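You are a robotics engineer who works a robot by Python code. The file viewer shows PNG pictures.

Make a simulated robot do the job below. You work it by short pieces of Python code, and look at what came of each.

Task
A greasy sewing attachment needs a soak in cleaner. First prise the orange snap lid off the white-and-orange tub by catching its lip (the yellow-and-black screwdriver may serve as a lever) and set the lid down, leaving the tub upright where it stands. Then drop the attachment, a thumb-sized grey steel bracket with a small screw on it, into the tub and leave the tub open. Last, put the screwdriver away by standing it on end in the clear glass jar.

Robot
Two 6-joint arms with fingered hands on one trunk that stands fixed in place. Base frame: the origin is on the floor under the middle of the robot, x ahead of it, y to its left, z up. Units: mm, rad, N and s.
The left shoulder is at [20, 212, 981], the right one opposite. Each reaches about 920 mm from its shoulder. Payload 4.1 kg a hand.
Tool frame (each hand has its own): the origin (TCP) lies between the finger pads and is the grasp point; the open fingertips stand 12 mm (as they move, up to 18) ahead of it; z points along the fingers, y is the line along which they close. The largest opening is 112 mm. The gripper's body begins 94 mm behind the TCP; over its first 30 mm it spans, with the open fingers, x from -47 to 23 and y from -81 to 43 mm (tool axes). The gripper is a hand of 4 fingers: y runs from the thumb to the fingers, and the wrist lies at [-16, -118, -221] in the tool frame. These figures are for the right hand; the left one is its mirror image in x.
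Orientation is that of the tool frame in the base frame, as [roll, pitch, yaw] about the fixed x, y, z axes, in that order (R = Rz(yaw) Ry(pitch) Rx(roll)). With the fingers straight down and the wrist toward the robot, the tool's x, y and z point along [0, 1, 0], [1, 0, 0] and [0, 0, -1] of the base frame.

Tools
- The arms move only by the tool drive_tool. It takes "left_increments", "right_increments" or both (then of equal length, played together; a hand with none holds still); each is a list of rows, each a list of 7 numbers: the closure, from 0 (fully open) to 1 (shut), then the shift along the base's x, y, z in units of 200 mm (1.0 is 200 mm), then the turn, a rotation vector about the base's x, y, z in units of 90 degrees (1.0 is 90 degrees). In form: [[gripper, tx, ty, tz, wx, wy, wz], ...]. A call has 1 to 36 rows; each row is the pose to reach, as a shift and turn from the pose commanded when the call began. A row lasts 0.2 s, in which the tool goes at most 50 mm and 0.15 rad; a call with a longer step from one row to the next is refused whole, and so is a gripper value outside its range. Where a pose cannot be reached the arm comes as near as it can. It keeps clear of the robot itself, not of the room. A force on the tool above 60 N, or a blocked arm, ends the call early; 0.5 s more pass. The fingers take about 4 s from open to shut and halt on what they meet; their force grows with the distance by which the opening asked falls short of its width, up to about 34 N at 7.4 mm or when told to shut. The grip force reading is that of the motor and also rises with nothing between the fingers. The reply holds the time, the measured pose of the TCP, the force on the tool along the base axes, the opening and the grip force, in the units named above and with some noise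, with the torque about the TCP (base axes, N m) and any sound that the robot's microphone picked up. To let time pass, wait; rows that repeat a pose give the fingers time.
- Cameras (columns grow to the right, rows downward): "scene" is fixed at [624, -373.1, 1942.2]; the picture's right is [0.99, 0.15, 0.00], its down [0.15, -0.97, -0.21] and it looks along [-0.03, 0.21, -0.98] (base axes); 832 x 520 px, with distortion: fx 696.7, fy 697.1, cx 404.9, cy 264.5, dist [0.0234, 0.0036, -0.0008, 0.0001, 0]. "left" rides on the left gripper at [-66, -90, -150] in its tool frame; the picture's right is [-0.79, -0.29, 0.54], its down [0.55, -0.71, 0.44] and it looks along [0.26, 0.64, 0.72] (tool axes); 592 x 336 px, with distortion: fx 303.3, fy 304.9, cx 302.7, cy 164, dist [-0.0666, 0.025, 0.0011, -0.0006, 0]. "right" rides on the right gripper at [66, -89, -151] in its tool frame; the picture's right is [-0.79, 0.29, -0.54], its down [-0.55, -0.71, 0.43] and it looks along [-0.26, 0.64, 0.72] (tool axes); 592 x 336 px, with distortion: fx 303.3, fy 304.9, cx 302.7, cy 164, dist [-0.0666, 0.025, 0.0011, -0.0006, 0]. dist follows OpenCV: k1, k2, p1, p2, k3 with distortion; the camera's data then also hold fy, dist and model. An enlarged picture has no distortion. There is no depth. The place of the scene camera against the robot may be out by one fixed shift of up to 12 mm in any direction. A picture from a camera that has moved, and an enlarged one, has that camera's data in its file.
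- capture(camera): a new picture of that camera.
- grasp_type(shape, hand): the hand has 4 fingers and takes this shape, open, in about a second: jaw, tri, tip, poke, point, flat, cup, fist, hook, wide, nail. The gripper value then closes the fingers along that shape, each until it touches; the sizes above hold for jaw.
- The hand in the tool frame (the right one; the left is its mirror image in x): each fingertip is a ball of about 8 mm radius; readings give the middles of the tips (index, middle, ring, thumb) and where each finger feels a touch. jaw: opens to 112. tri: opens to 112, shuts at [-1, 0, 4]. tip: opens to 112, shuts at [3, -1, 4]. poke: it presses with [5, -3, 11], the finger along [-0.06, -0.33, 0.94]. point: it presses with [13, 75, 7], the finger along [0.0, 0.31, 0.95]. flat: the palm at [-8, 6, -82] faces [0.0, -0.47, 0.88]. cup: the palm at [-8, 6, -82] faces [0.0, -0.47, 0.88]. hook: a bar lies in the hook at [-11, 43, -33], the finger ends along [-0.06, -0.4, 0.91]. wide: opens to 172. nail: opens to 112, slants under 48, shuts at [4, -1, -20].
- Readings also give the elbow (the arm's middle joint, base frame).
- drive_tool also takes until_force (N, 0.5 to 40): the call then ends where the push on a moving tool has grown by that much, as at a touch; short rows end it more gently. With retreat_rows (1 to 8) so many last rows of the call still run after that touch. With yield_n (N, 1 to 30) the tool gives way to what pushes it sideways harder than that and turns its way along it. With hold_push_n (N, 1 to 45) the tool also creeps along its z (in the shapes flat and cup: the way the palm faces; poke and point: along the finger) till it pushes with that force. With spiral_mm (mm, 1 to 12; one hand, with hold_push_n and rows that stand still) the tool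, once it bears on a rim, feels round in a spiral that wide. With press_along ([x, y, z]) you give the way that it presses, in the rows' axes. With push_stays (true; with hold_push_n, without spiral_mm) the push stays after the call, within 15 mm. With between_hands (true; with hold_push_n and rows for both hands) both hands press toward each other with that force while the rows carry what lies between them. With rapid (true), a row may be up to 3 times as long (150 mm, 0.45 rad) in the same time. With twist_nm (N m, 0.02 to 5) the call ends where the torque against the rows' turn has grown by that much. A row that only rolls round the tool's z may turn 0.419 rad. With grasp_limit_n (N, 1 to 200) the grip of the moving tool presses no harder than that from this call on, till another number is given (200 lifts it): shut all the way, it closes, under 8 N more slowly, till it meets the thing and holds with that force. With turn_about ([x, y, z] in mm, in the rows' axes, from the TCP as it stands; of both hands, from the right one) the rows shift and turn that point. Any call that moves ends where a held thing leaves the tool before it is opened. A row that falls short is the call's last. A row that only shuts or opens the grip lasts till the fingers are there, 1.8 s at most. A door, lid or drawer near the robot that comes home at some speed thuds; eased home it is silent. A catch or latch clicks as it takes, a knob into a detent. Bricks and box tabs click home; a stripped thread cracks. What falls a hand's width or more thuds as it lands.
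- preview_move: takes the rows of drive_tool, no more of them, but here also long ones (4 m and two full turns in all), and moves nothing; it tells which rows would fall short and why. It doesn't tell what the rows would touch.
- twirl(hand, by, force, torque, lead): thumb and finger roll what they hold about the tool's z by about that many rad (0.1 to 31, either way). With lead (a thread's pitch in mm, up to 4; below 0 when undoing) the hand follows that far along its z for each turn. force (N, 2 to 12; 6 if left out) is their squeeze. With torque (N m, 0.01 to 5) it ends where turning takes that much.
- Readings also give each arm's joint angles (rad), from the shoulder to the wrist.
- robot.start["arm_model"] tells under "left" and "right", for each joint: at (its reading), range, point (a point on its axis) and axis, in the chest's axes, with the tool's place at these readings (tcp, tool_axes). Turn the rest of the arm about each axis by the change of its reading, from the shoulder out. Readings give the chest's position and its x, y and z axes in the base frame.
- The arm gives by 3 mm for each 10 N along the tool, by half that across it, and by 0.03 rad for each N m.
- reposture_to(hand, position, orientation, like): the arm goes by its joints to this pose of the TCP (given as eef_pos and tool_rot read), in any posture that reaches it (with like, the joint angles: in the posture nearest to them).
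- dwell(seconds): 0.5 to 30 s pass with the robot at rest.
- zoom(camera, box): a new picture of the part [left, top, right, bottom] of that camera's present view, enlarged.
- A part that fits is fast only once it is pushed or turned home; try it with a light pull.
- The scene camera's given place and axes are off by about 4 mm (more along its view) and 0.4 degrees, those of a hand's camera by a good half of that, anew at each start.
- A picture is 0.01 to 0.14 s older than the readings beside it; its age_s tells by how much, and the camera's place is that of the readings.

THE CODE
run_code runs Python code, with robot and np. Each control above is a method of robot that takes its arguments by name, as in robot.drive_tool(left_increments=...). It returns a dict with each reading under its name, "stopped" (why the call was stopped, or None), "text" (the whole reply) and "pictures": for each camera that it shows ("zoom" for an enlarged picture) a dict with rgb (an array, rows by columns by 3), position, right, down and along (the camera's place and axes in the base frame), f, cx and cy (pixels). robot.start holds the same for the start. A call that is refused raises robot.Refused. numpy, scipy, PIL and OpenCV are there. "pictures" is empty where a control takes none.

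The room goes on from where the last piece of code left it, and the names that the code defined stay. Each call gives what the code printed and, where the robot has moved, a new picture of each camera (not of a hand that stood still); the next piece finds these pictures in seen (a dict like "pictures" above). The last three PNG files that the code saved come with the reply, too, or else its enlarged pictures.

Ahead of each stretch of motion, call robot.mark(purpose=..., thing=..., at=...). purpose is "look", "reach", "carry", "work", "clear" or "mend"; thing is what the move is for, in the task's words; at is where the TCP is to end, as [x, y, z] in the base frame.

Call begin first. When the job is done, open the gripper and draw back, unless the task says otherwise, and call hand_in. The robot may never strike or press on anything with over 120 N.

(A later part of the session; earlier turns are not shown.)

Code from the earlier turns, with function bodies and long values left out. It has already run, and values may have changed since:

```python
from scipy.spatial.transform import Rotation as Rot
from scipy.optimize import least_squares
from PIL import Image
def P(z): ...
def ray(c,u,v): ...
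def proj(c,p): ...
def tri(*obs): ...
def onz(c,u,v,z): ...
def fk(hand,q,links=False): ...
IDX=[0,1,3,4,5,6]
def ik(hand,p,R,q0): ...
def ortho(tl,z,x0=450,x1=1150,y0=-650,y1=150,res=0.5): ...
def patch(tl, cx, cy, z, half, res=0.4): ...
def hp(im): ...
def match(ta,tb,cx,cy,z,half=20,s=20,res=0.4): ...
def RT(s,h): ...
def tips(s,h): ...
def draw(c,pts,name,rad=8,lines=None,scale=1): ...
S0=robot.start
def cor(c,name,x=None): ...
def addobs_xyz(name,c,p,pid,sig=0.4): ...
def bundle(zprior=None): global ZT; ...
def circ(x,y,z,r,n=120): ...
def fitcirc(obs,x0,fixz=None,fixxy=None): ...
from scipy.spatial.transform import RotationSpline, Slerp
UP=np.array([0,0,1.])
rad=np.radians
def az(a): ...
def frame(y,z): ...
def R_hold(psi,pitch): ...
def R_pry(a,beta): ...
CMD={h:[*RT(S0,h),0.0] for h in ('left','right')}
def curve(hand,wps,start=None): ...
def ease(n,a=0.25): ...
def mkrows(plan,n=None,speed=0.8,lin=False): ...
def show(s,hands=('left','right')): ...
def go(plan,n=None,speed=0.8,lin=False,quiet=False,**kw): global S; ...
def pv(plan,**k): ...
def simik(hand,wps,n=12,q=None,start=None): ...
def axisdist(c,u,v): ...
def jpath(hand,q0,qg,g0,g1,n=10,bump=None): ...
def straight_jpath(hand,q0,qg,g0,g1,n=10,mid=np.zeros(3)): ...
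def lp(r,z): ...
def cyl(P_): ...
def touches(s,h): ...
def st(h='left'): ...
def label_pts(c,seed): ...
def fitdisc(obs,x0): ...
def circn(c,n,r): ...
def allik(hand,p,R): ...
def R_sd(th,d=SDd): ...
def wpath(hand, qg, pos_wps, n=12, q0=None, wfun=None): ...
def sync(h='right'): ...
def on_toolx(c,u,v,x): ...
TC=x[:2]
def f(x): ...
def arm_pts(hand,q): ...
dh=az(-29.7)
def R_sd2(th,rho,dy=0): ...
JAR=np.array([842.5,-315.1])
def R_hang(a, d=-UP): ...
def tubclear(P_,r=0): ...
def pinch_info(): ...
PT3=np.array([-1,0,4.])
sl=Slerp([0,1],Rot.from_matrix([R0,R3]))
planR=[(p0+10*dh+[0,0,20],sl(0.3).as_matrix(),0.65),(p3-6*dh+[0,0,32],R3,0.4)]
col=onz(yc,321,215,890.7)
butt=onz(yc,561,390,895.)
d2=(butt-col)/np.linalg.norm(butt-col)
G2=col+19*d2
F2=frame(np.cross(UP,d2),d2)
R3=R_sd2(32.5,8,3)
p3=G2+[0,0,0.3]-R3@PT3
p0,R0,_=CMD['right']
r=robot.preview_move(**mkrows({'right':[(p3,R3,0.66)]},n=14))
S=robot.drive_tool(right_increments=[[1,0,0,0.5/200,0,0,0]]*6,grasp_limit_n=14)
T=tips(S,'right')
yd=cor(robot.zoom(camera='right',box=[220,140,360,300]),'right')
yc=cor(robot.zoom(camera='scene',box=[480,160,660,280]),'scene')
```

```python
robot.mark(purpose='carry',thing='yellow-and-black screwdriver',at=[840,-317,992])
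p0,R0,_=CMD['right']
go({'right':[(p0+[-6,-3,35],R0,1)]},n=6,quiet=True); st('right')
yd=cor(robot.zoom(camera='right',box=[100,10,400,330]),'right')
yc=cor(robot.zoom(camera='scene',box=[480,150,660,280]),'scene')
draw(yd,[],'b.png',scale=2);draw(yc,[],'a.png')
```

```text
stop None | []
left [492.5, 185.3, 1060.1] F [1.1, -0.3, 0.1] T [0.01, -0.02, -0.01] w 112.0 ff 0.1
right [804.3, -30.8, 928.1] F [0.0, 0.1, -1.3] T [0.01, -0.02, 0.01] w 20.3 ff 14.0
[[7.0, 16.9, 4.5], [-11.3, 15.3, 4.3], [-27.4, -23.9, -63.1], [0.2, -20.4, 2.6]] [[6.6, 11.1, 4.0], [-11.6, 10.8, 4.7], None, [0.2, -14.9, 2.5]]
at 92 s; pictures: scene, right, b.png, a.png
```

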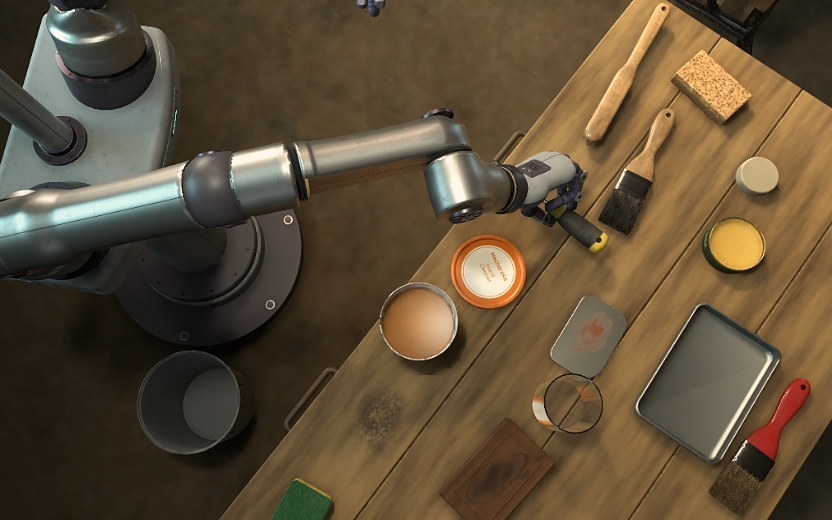

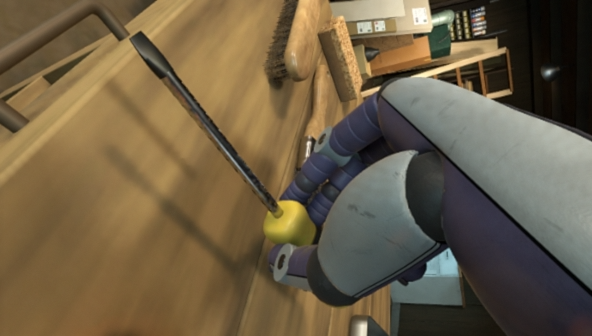

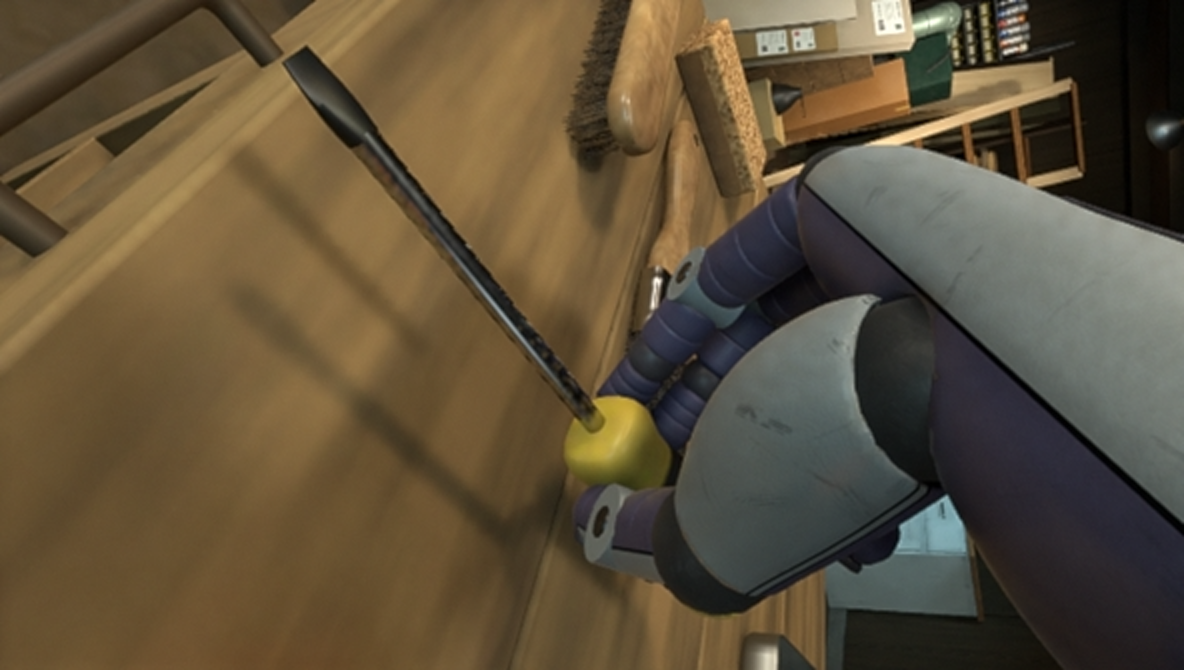

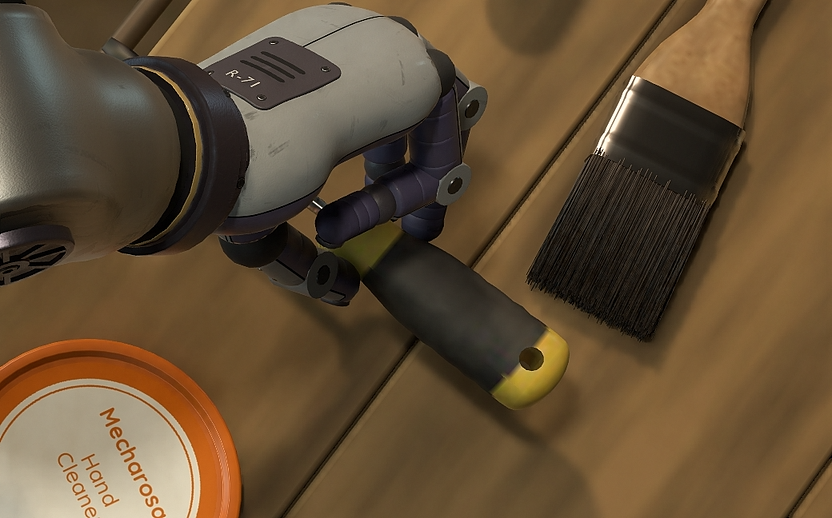

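```python
def fit_sd(obs,x0):
    def f(x):
        d=x[3:]/np.linalg.norm(x[3:]); r=[100*(np.linalg.norm(x[3:])-1)]
        for c,u,v,s_ in obs:
            o,e=ray(c,u,v); r+=list(np.cross(x[:3]+s_*d-o,e))
        return r
    s=least_squares(f,x0);return s.x[:3],s.x[3:]/np.linalg.norm(s.x[3:]),np.abs(s.fun).max()
c_,d_,e=fit_sd([(yd,149,29,-110),(yd,296,210,0),(yc,554,386,105),(yc,378,257,25)],np.r_[col+[0,0,32],d2]);print(c_,d_,e)
sync();p0,R0,_=CMD['right']
COLt=(c_-p0)@R0; h_t=d_@R0; print(COLt,h_t)
u_t=np.array([0,1.,0])
for a in (-35,-40,-45,-50,-55):
    R=R_hang(a); q=[0,1,0,0.8,-0.3,0.6,1.2]
    for z in (1105,1050,1005):
        q,e=ik('right',np.r_[JAR,z]-R@COLt,R,q);pts,axs=arm_pts('right',q); hub=pts[4]+axs[4]*((pts[5]-pts[4])@axs[4])
        print(a,z,q[IDX],round(e,1),'hub',hub.round(),'w',pts[5].round(),round(tubclear(hub,50)),round(tubclear(pts[5],50)))
```

```text
[788.47 -22.36 922.77] [ 0.86 -0.5  -0.  ] 0.8526419436439596
[17.92 -1.99 -5.02] [-0.85  0.05  0.53]
-35 1105 [0.08 1.07 0.19 0.14 0.79 0.7 ] 16.6 hub [ 619. -348. 1214.] w [ 617. -404. 1184.] 199 191
-35 1050 [0.12 1.14 0.18 0.21 0.78 0.63] 6.6 hub [ 632. -358. 1170.] w [ 628. -411. 1137.] 160 155
-35 1005 [0.15 1.2  0.16 0.26 0.76 0.56] 0.4 hub [ 641. -365. 1132.] w [ 635. -416. 1096.] 127 128
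-40 1105 [0.06 1.07 0.22 0.03 0.76 0.82] 7.7 hub [ 622. -334. 1214.] w [ 619. -392. 1191.] 196 192
-40 1050 [0.09 1.04 0.42 0.11 0.61 0.73] 0.0 hub [ 632. -342. 1169.] w [ 627. -398. 1142.] 154 151
-40 1005 [0.12 1.03 0.59 0.19 0.46 0.64] 0.0 hub [ 635. -345. 1129.] w [ 627. -398. 1097.] 117 115
-45 1105 [ 0.03  1.02  0.35 -0.1   0.67  0.97] 0.0 hub [ 624. -318. 1212.] w [ 621. -379. 1197.] 192 192
-45 1050 [ 0.07  0.95  0.7  -0.09  0.39  0.96] 0.0 hub [ 625. -318. 1158.] w [ 621. -379. 1142.] 138 142
-45 1005 [ 0.09  0.96  0.81 -0.04  0.27  0.91] 0.0 hub [ 626. -319. 1116.] w [ 621. -379. 1097.] 97 103
-50 1105 [ 0.01  0.9   0.7  -0.37  0.44  1.28] 0.0 hub [ 616. -297. 1195.] w [ 616. -359. 1197.] 173 185
-50 1050 [ 0.05  0.88  0.97 -0.63  0.2   1.54] 0.0 hub [ 609. -299. 1126.] w [ 616. -359. 1142.] 104 133
-50 1005 [ 0.1   0.91  1.06 -0.83  0.08  1.73] 5.1 hub [ 606. -309. 1075.] w [ 620. -365. 1100.] 55 99
-55 1105 [ 0.01  0.84  0.92 -0.82  0.32  1.77] 0.0 hub [ 605. -284. 1169.] w [ 613. -339. 1197.] 147 180
-55 1050 [ 0.12  0.84  1.16 -1.71  0.13  2.64] 0.0 hub [ 587. -325. 1087.] w [ 613. -339. 1142.] 72 127
-55 1005 [ 0.18  0.89  1.16 -2.09  0.09  2.99] 5.2 hub [ 588. -348. 1049.] w [ 618. -340. 1103.] 49 91
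at 92 s; pictures: none, as the robot has not moved
```

```python
Rj=R_hang(-49); pj=np.r_[JAR,1105]-Rj@COLt
qg,e=ik('right',pj,Rj,[0,.9,0,.7,-.3,.45,1.2]);print(qg,e)
planR,Q=wpath('right',qg,[(0.45,np.array([808,-140,1040.]),1),(0.8,np.array([828,-268,1088.]),1),(1,pj,1)],n=12)
cl=[]
for w,q in zip(planR,Q):
    b=w[0]+w[1]@(COLt+90*h_t); cl.append(np.hypot(max(np.linalg.norm(b[:2]-JAR)-39,0),max(b[2]-982,0))-17)
    print(w[0].round(),q[IDX],'butt',b.round(),'tip',(w[0]+w[1]@(COLt-110*h_t)).round(),round(cl[-1]),round(tubclear(w[0]+w[1]@[66,-89,-151],25)))
r=robot.preview_move(**mkrows({'right':planR},n=22)); print(r['text'][:100])
if r['text'].startswith('every row') and min(cl)>10:
    go({'right':planR},n=22,quiet=True); st('right');print(S['right_joint angles'])
    p,R=RT(S,'right'); L=[np.array([p+R@(COLt-110*h_t),p+R@(COLt+105*h_t)]),circ(*JAR,981.6,38.7),circ(*JAR,883,38.3)];print(L[0])
    yd=cor(robot.zoom(camera='right',box=[100,10,420,335]),'right')
    yc=cor(robot.zoom(camera='scene',box=[500,330,680,460]),'scene')
    draw(yd,[],'b.png',lines=L,scale=2);draw(yc,[],'a.png',lines=L)
    lc=cor(robot.capture(camera='left')['pictures']['left'],'left'); uv=proj(lc,np.r_[JAR,1020])[0];print(uv)
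    ye=cor(robot.zoom(camera='left',box=[int(uv[0]-70),int(uv[1]-70),int(uv[0]+70),int(min(335,uv[1]+70))]),'left');draw(ye,[],'c.png',lines=L,scale=2)
```

```text
[ 0.01  0.92  0.    0.65 -0.3   0.47  1.2 ] 1.5331850472075663e-13
[804. -47. 953.] [-0.33  1.14  0.68 -0.33  0.53 -0.58] butt [861. -90. 941.] tip [702.  30. 960.] 170 130
[805. -65. 977.] [-0.31  1.09  0.7  -0.33  0.52 -0.42] butt [ 856. -112.  957.] tip [713.  23. 997.] 147 137
[806. -85. 998.] [-0.29  1.04  0.72 -0.33  0.52 -0.26] butt [ 849. -135.  971.] tip [ 726.    9. 1033.] 124 146
[ 806. -107. 1017.] [-0.26  1.    0.73 -0.32  0.51 -0.09] butt [ 843. -158.  982.] tip [ 740.   -9. 1067.] 101 157
[ 808. -130. 1034.] [-0.23  0.97  0.74 -0.32  0.51  0.07] butt [ 837. -180.  991.] tip [ 754.  -33. 1099.] 80 169
[ 809. -156. 1049.] [-0.2   0.93  0.75 -0.32  0.5   0.23] butt [ 832. -202.  998.] tip [ 769.  -64. 1128.] 59 182
[ 813. -187. 1065.] [-0.16  0.91  0.74 -0.32  0.5   0.39] butt [ 830. -228. 1007.] tip [ 786. -103. 1157.] 38 197
[ 819. -221. 1078.] [-0.12  0.9   0.72 -0.31  0.49  0.55] butt [ 831. -254. 1015.] tip [ 802. -148. 1182.] 23 212
[ 825. -252. 1086.] [-0.08  0.89  0.69 -0.31  0.49  0.72] butt [ 833. -277. 1019.] tip [ 816. -194. 1200.] 20 224
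[ 830. -278. 1088.] [-0.04  0.9   0.68 -0.31  0.48  0.88] butt [ 835. -294. 1018.] tip [ 827. -236. 1209.] 19 230
[ 835. -300. 1088.] [-0.01  0.91  0.66 -0.31  0.48  1.04] butt [ 838. -306. 1016.] tip [ 836. -277. 1214.] 17 235
[ 839. -319. 1087.] [ 0.01  0.92  0.65 -0.3   0.47  1.2 ] butt [ 843. -315. 1015.] tip [ 842. -315. 1215.] 16 241
every row is in reach
right fingertips at the last pose, as now bent (base frame): [[855.0, -326.0, 
stop None | []
left [492.6, 185.2, 1060.1] F [-0.6, 0.0, 0.6] T [0.03, -0.01, 0.02] w 112.0 ff 0.0
right [837.0, -320.4, 1088.1] F [-0.6, 0.1, -1.1] T [0.0, 0.02, 0.01] w 19.5 ff 14.2
[[6.8, 17.2, 4.5], [-11.3, 15.3, 4.3], [-27.4, -23.9, -63.1], [0.2, -20.4, 2.6]] [[6.7, 10.9, 4.4], [-12.3, 10.8, 4.9], None, [1.0, -13.7, 3.1]]
[0.012, 0.915, 0.0, 0.644, -0.311, 0.487, 1.208]
[[ 841.4  -315.81 1215.98]
 [ 839.54 -316.4  1000.99]]
[308.63 263.85]
at 97 s; pictures: scene, right, b.png, a.png, c.png
```

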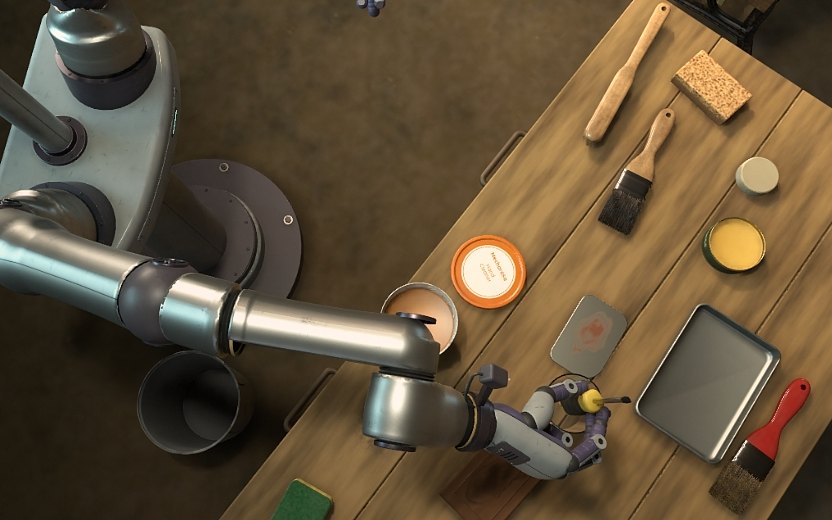

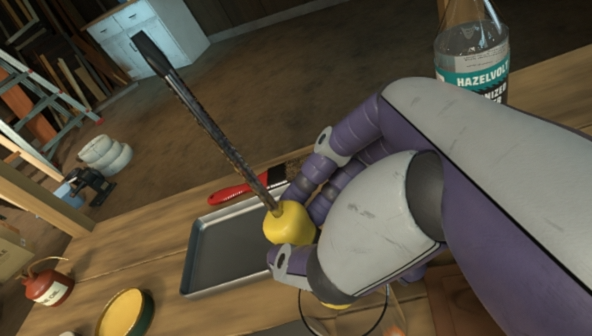

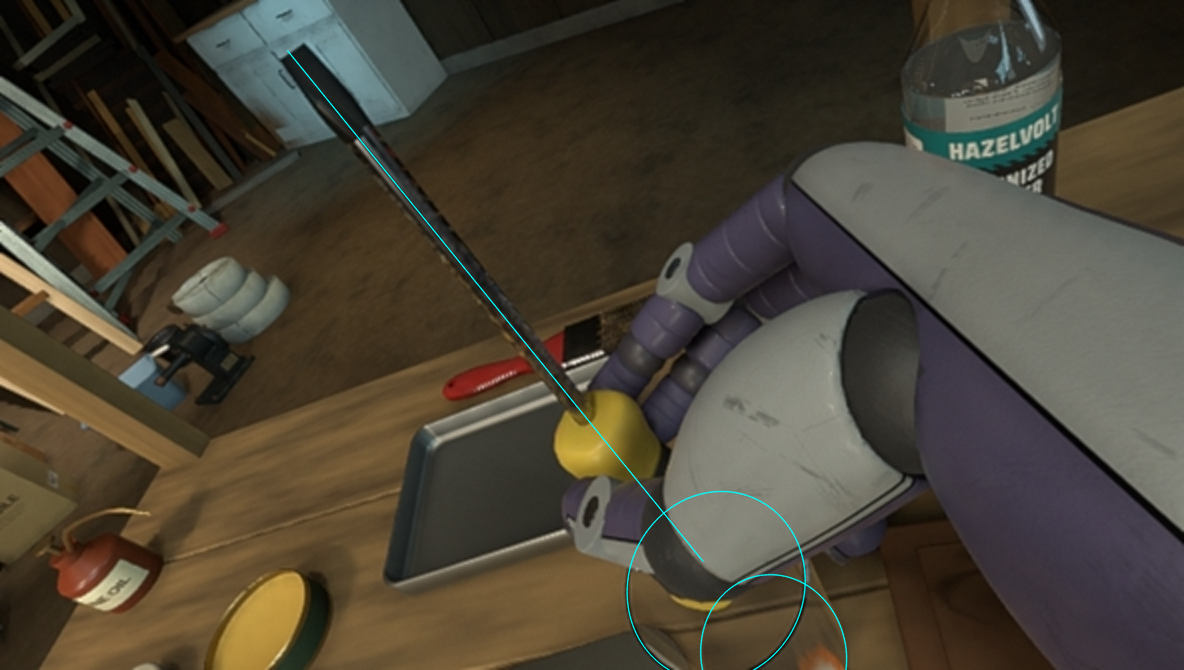

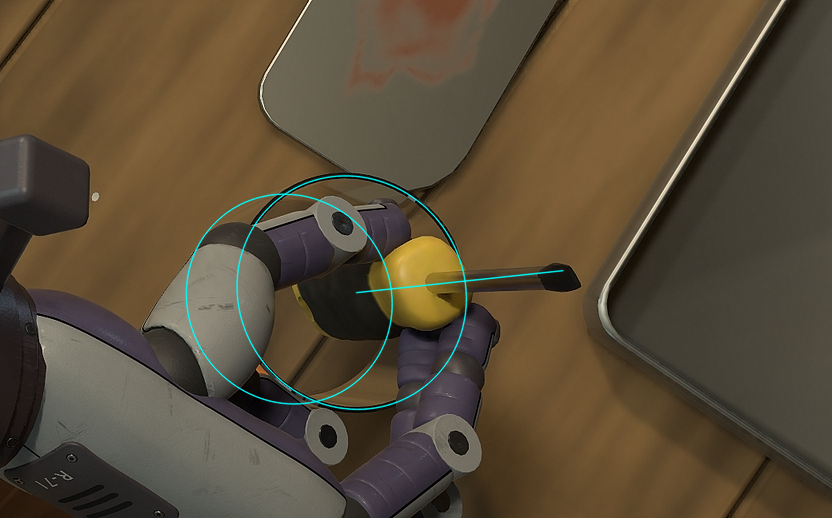

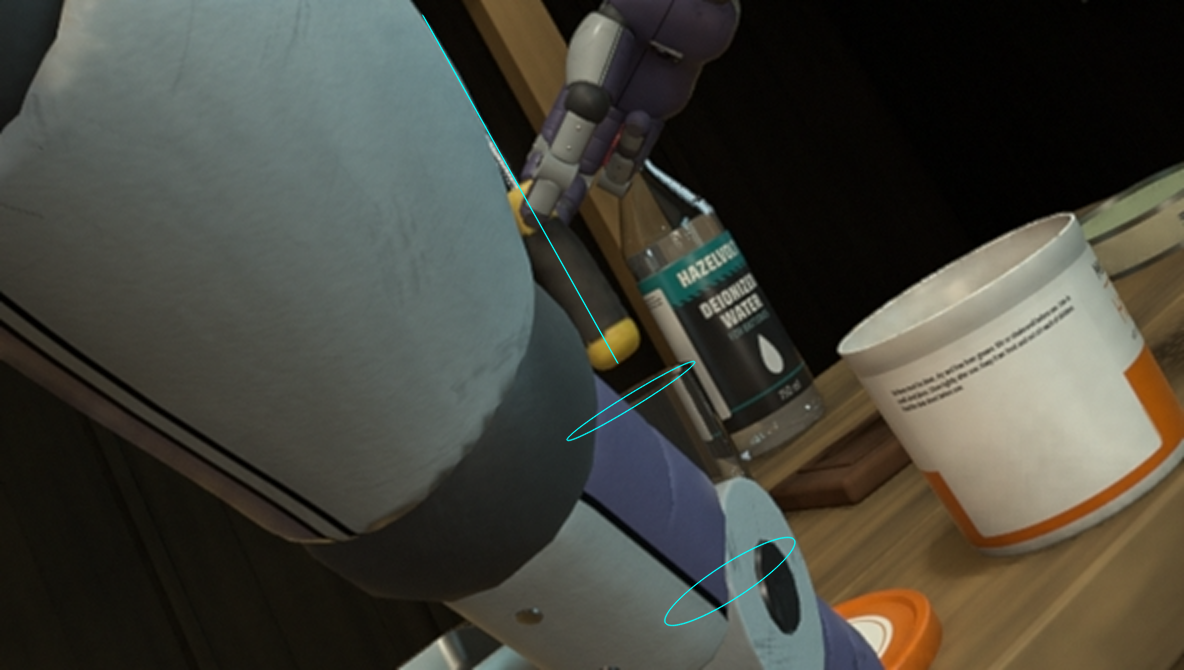

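```python
sync();p,R,_=CMD['right']
ih=(tri((yc,458,442),(yd,338.5,136))[0]-p)@R; th_=(tri((yc,342,222),(yd,295,256))[0]-p)@R
rh=on_toolx(yc,328,436,-22); mh=on_toolx(yc,438,503,-2);print(ih,th_,rh,mh)
c_,d_,e=fit_sd([(yd,148,27,-110),(yd,290,206,0),(yc,577,277,-110),(yc,434,283,0),(ye,310,182,105)],np.r_[JAR,1105,0,0,-1]);print(c_,d_,e)
COLt=(c_-p)@R;h_t=d_@R
def seg(a,b,r,n=8): return [(np.array(a)+(np.array(b)-a)*s,r) for s in np.linspace(0,1,n)]
def handmodel(op):
    Y=np.array([0,op,0]);X=np.array([9.,0,0]);M=[]
    for tip,hg,k,r in (([7,17,4.5],ih,1,8.5),([-11,15.5,4.3],mh,1,8.5),([0.5,-20.4,3],th_,-1,10),([-27,-22,-48],rh,0,8.5)):
        c=hg-X+0.6*k*Y; M+=seg(np.array(tip)+k*Y,c,r)+seg(c-X*.45,c+X*.45,10.5,3)
    return M
HM=handmodel(0)+handmodel(7)+seg(COLt+8*h_t,COLt+25*h_t,13.5,3)+seg(COLt+50*h_t,COLt+88*h_t,17,4)
HP=np.array([m[0] for m in HM]);HR=np.array([m[1] for m in HM])
def jarclear(p,R):
    W=p+HP@R.T; rr=np.linalg.norm(W[:,:2]-JAR,axis=1)
    return (np.hypot(rr-38,np.maximum(W[:,2]-981.5,0))-1.5-HR).min()
res=[]
for lean in (0,6,12):
  for la in (20,45,70):
    d=-UP*np.cos(rad(lean))-az(la)*np.sin(rad(lean)); Rr=R_hang(-50,d); best=None
    for ox in range(-4,17,2):
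      for oy in range(-8,17,2):
        for z in np.arange(1020,990,-1.):
            pp=np.r_[JAR+[ox,oy],z]-Rr@COLt
            if jarclear(pp,Rr)<3: break
            if best is None or z<best[0]: best=(z,ox,oy,pp)
    q,e=ik('right',best[3],Rr,S['right_joint angles']);print(lean,la,best[:3],q[IDX],round(e,1));res.append((lean,la,best,Rr))
```

```text
[ 18.84  33.72 -37.32] [ 11.35 -32.86 -19.87] [-22.    18.83 -40.18] [ -2.    48.63 -36.59]
[ 840.34 -315.67 1104.98] [-0.04  0.01 -1.  ] 2.310472631387455
0 20 (np.float64(1014.0), -4, 10) [ 0.08  0.9   1.06 -0.72  0.08  1.61] 10.9
0 45 (np.float64(1014.0), -4, 10) [ 0.08  0.9   1.06 -0.72  0.08  1.61] 10.9
0 70 (np.float64(1014.0), -4, 10) [ 0.08  0.9   1.06 -0.72  0.08  1.61] 10.9
6 20 (np.float64(1013.0), -4, 12) [ 0.08  0.88  1.13 -1.15  0.15  2.01] 0.0
6 45 (np.float64(1012.0), 6, 12) [ 0.09  0.91  1.09 -1.32  0.14  2.14] 0.0
6 70 (np.float64(1013.0), 0, 8) [ 0.19  0.88  1.14 -2.17  0.05  2.93] 0.0
12 20 (np.float64(1011.0), 4, 14) [ 0.01  0.99  0.76 -0.57  0.48  1.41] 0.0
12 45 (np.float64(1011.0), 4, 10) [ 0.03  0.94  0.93 -0.84  0.33  1.61] 0.0
12 70 (np.float64(1012.0), 0, 6) [ 0.13  0.88  1.15 -1.71  0.15  2.41] 0.0
at 97 s; pictures: none, as the robot has not moved
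```

```python
d=-UP*np.cos(rad(5))-az(40)*np.sin(rad(5)); Re=R_hang(-46,d); pe=np.r_[JAR+[3,8],1013.5]-Re@COLt
print(jarclear(pe,Re))
planR=[(pe+[0,-1,14],Re,1)]
simik('right',planR+[(pe,Re,1)],n=4)
r=robot.preview_move(**mkrows({'right':planR+[(pe,Re,1)]},n=10)); print(r['text'][:100])
if r['text'].startswith('every row') and jarclear(pe,Re)>2:
    go({'right':planR},n=8,quiet=True); st('right'); sync()
    if not S['stopped'] and np.linalg.norm(np.array(S['right_ft_force'])-[0,0,-1.1])<2:
        go({'right':[(pe,Re,1)]},n=4,lin=True,quiet=True,until_force=2); st('right')
    p,R=RT(S,'right'); L=[np.array([p+R@(COLt-110*h_t),p+R@(COLt+105*h_t)]),circ(*JAR,981.6,38.7)];print(L[0],jarclear(p,R))
    yc=cor(robot.zoom(camera='scene',box=[500,330,680,460]),'scene');draw(yc,[],'a.png',lines=L)
```

```text
2.1824511048272583
0.25 [ 839. -318. 1065.] [ 0.02  0.93  0.67 -0.3   0.46  1.16] 0.0 elb [ 340. -285. 1160.] w5 [ 621. -364. 1181.] w6 [ 682. -363. 1148.]
0.5 [ 841. -317. 1043.] [ 0.03  0.94  0.7  -0.3   0.42  1.13] 0.0 elb [ 343. -287. 1155.] w5 [ 624. -363. 1162.] w6 [ 686. -362. 1128.]
0.75 [ 842. -315. 1020.] [ 0.04  0.95  0.77 -0.32  0.36  1.13] 0.0 elb [ 343. -290. 1152.] w5 [ 626. -362. 1140.] w6 [ 687. -361. 1106.]
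1.0 [ 842. -313.  997.] [ 0.06  0.95  0.85 -0.37  0.27  1.19] 0.0 elb [ 344. -293. 1150.] w5 [ 627. -361. 1118.] w6 [ 688. -359. 1084.]
every row is in reach
right fingertips at the last pose, as now bent (base frame): [[861.0, -319.0, 
stop None | []
left [492.5, 185.2, 1060.1] F [0.1, 0.0, -0.3] T [-0.01, 0.04, 0.0] w 112.0 ff 0.0
right [845.0, -311.9, 1010.5] F [0.2, -0.7, -1.2] T [0.02, 0.0, 0.0] w 19.5 ff 14.1
[[6.8, 17.2, 4.5], [-11.3, 15.3, 4.3], [-27.4, -23.9, -63.1], [0.2, -20.4, 2.6]] [[7.3, 11.1, 3.9], [-11.7, 11.5, 4.9], None, [0.2, -13.5, 2.7]]
stop None | []
left [492.5, 185.2, 1060.1] F [0.4, 0.1, 0.2] T [0.01, -0.03, 0.0] w 112.0 ff 0.1
right [840.4, -314.3, 996.7] F [-0.9, 0.1, -0.4] T [-0.01, -0.01, -0.03] w 19.2 ff 13.9
[[7.4, 16.6, 4.8], [-11.3, 15.3, 4.3], [-27.4, -23.9, -63.1], [0.2, -20.4, 2.6]] [[7.7, 10.7, 4.0], [-11.4, 11.2, 5.1], None, [0.3, -14.9, 2.5]]
[[ 851.58 -302.44 1122.71]
 [ 836.63 -313.95  908.54]] 1.4851918634489127
at 100 s; pictures: scene, right, a.png
```

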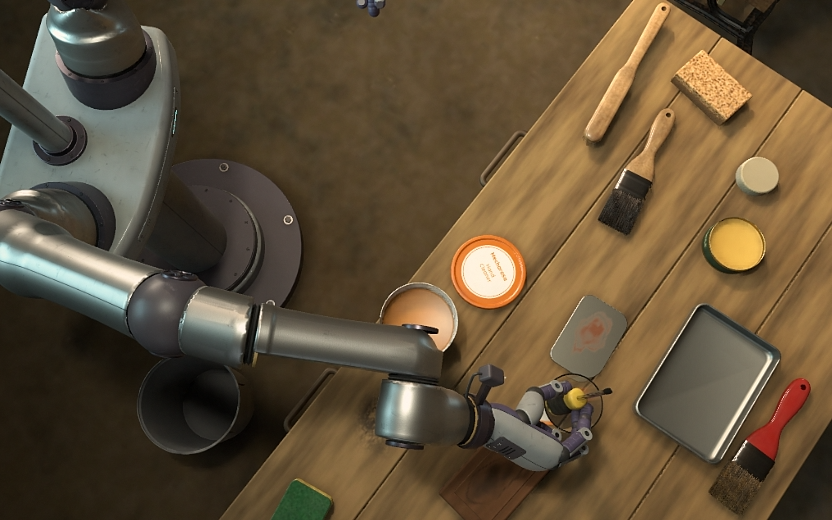

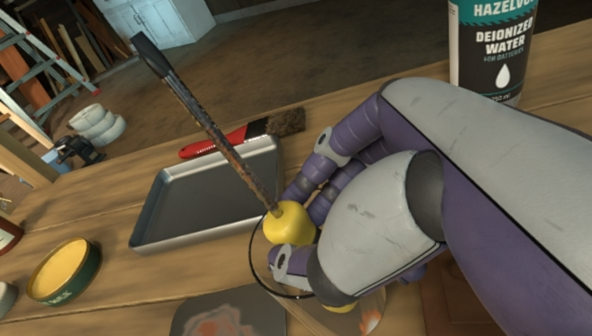

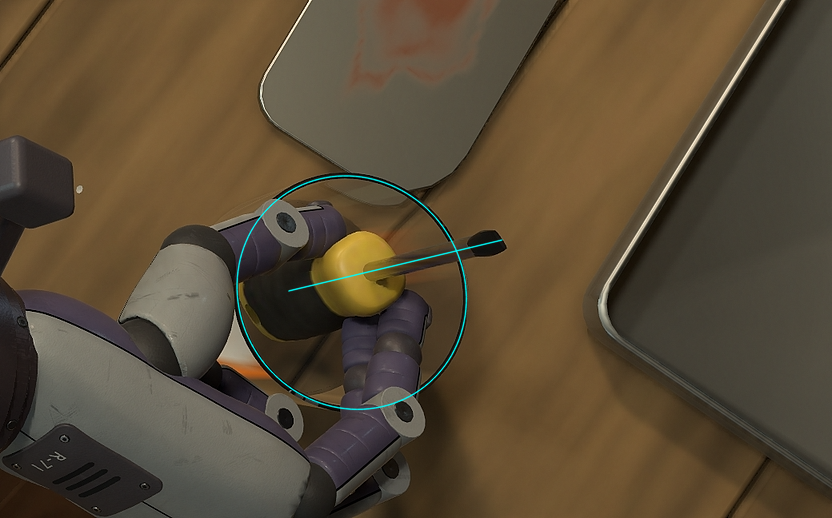

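```python
robot.mark(purpose='clear',thing='yellow-and-black screwdriver',at=[720,-410,1090])
S=robot.drive_tool(right_increments=[[0.78,0,0,0,0,0,0]]*2+[[0.70,0,0,0,0,0,0]]*2); sync(); CMD['right'][2]=0.70; st('right')
yc=cor(robot.zoom(camera='scene',box=[500,330,680,460]),'scene');draw(yc,[],'a.png',lines=L[1:])
```

```text
stop None | []
left [492.5, 185.2, 1060.1] F [0.2, 0.2, 0.0] T [0.01, -0.01, 0.0] w 112.0 ff 0.0
right [840.3, -314.4, 997.2] F [0.3, 0.4, 0.0] T [-0.02, -0.02, 0.0] w 33.6 ff 0.0
[[7.2, 24.6, 4.1], [-10.7, 25.2, 3.2], [-27.3, -21.5, -45.8], [0.3, -26.1, 2.1]] None
at 101 s; pictures: scene, right, a.png
```

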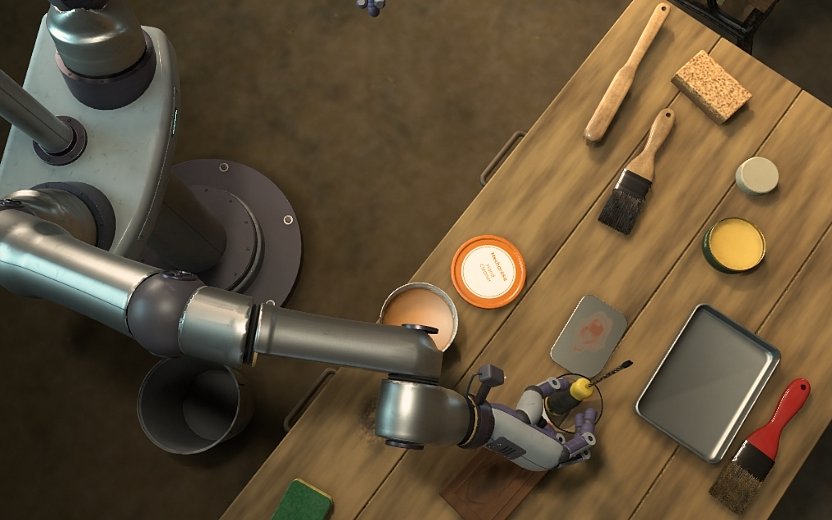

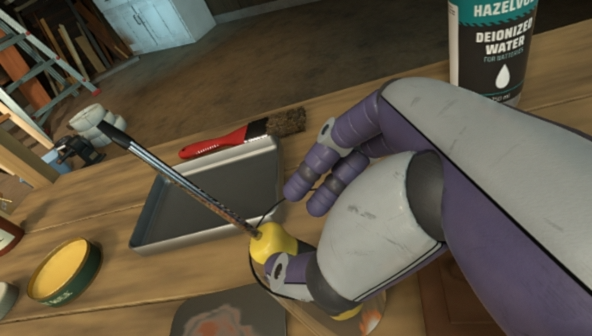

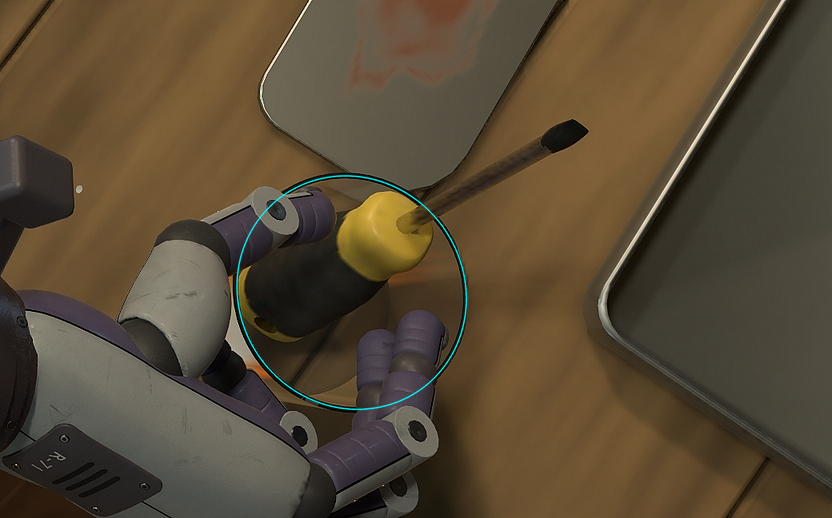

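```python
p0,R0,_=CMD['right']; q0=np.array(S['right_joint angles'])
pe=np.array([715,-410,1075.])
planR,Q=wpath('right',q0+[0,0,0,0,0,0.0,0],[(0.2,p0+[-4,-3,30],0.68),(1,pe,0.0)],n=10)
for w,q in zip(planR,Q): print(w[0].round(),w[1][:,2],q[IDX],round(jarclear(w[0],w[1])))
r=robot.preview_move(**mkrows({'right':planR},n=14)); print(r['text'][:100])
if r['text'].startswith('every row'):
    go({'right':planR},n=14,quiet=True); st('right')
    a=cor(robot.zoom(camera='scene',box=[350,220,680,450]),'scene');draw(a,[],'a.png')
    b=cor(robot.zoom(camera='left',box=[250,170,420,310]),'left');draw(b,[],'b.png',scale=2)
    now=robot.capture(camera='scene')['pictures']['scene']['rgb']
    Image.fromarray((now*0.5+S0['pictures']['scene']['rgb']*0.5).astype(np.uint8)).resize((1248,780)).save('c.png')
```

```text
[ 839. -315. 1014.] [ 0.58  0.57 -0.58] [ 0.05  0.93  0.85 -0.34  0.28  1.15] 15
[ 836. -317. 1027.] [ 0.59  0.57 -0.57] [ 0.05  0.9   0.86 -0.34  0.28  1.15] 13
[ 832. -321. 1036.] [ 0.59  0.57 -0.57] [ 0.05  0.88  0.88 -0.34  0.28  1.15] 7
[ 824. -327. 1045.] [ 0.59  0.57 -0.57] [ 0.05  0.84  0.92 -0.34  0.29  1.15] -3
[ 812. -336. 1053.] [ 0.59  0.57 -0.58] [ 0.06  0.8   0.96 -0.34  0.29  1.15] -17
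[ 798. -346. 1060.] [ 0.59  0.56 -0.58] [ 0.07  0.75  1.02 -0.34  0.29  1.15] 0
[ 781. -359. 1066.] [ 0.58  0.56 -0.59] [ 0.09  0.69  1.09 -0.34  0.29  1.15] 23
[ 762. -374. 1071.] [ 0.58  0.55 -0.6 ] [ 0.11  0.64  1.16 -0.34  0.29  1.15] 49
[ 740. -391. 1074.] [ 0.58  0.54 -0.61] [ 0.13  0.57  1.23 -0.34  0.29  1.15] 77
[ 715. -410. 1075.] [ 0.58  0.53 -0.62] [ 0.16  0.51  1.31 -0.34  0.29  1.15] 109
every row is in reach
right fingertips at the last pose, as now bent (base frame): [[737.0, -424.0, 
stop None | []
left [492.5, 185.2, 1060.1] F [-0.5, -0.1, -0.3] T [0.03, -0.01, 0.01] w 112.0 ff 0.0
right [714.7, -411.4, 1074.6] F [-0.3, 0.4, 0.0] T [-0.02, -0.02, 0.01] w 104.1 ff 0.1
[[11.8, 60.7, 4.1], [-11.0, 63.4, 3.6], [-26.8, -21.2, -45.4], [-0.3, -62.8, 1.5]] None
at 106 s; pictures: scene, right, a.png, b.png, c.png
```

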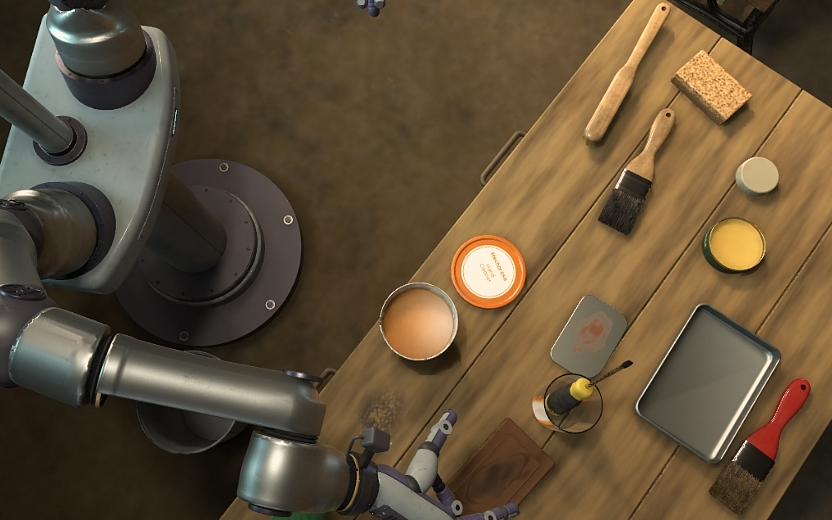

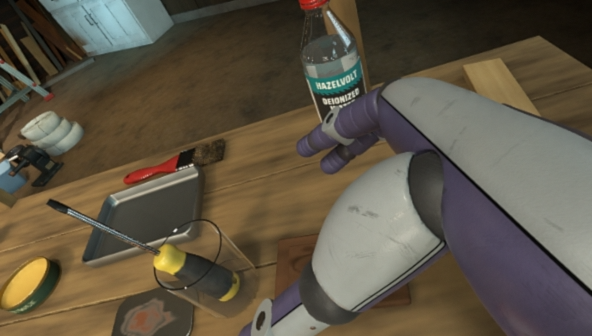

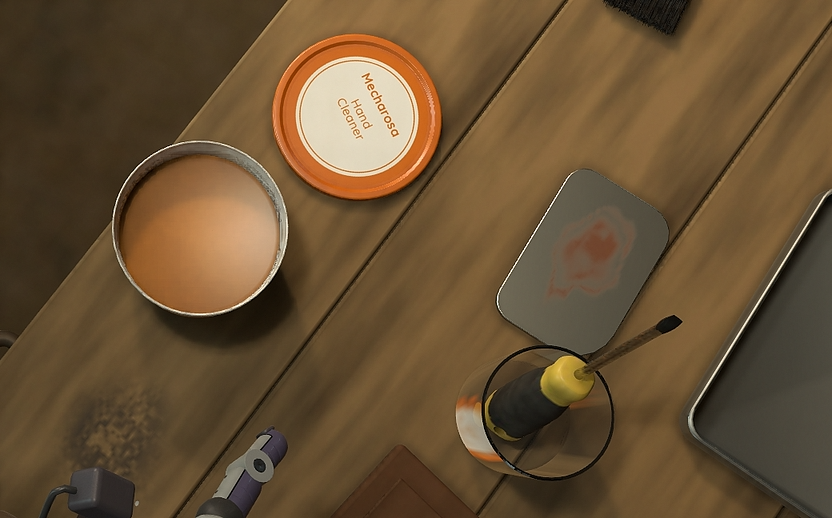

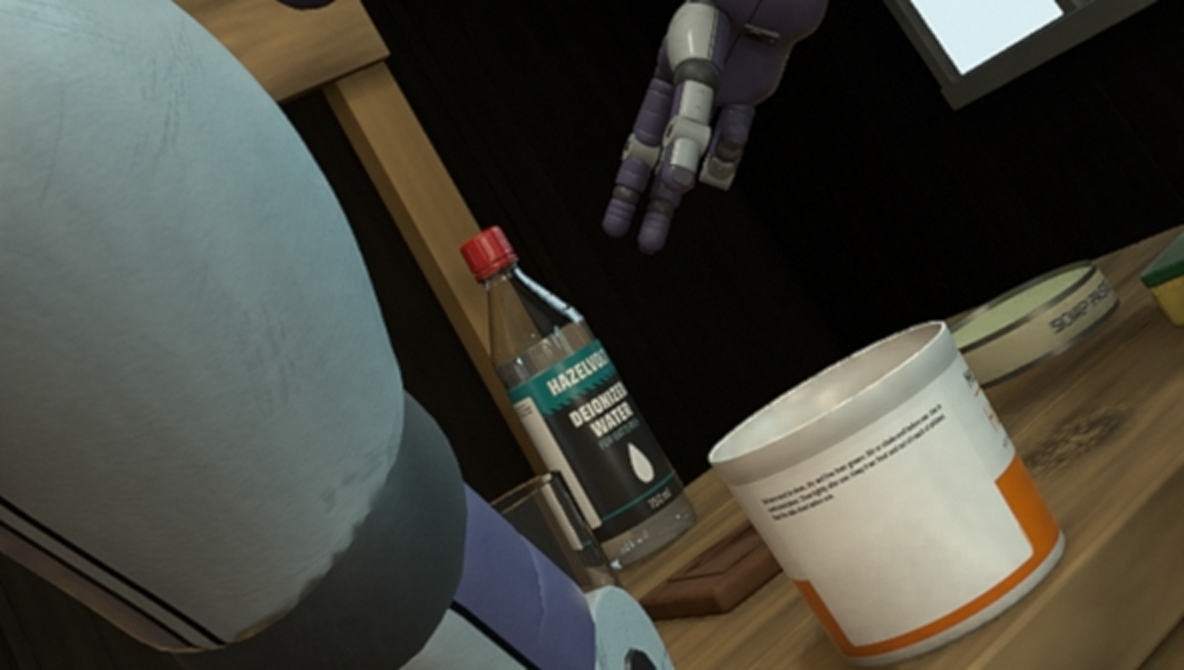

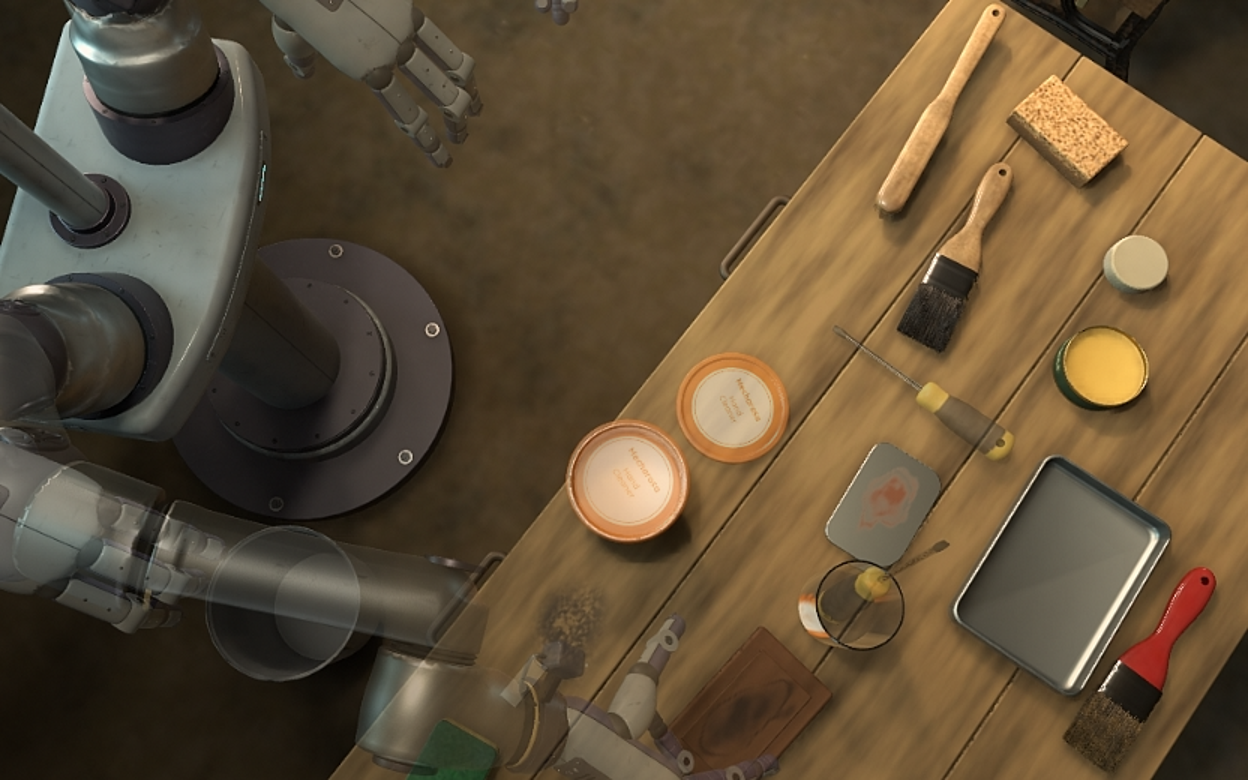

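```python
rc=cor(robot.capture(camera='right')['pictures']['right'],'right')
t,e1=tri((a,681,319),(rc,48,202)); c,e2=tri((a,580,373),(rc,158,253)); d=(t-c)/np.linalg.norm(t-c)
print(t,c,e1,e2,'lean',np.degrees(np.arccos(d[2])),'butt',c-105*d,'jar',JAR,'tub',TC)
```

```text
[ 881.98 -262.36 1093.65] [ 856.89 -291.22  992.27] [0.2, 0.2] [1.1, 1.1] lean 20.668865487302945 butt [ 832.57 -319.19  894.03] jar [ 842.5 -315.1] tub [ 620.42 -234.5 ]
at 108 s; pictures: none, as the robot has not moved
```

Request:
hand_in()

```text
Handed in.
```

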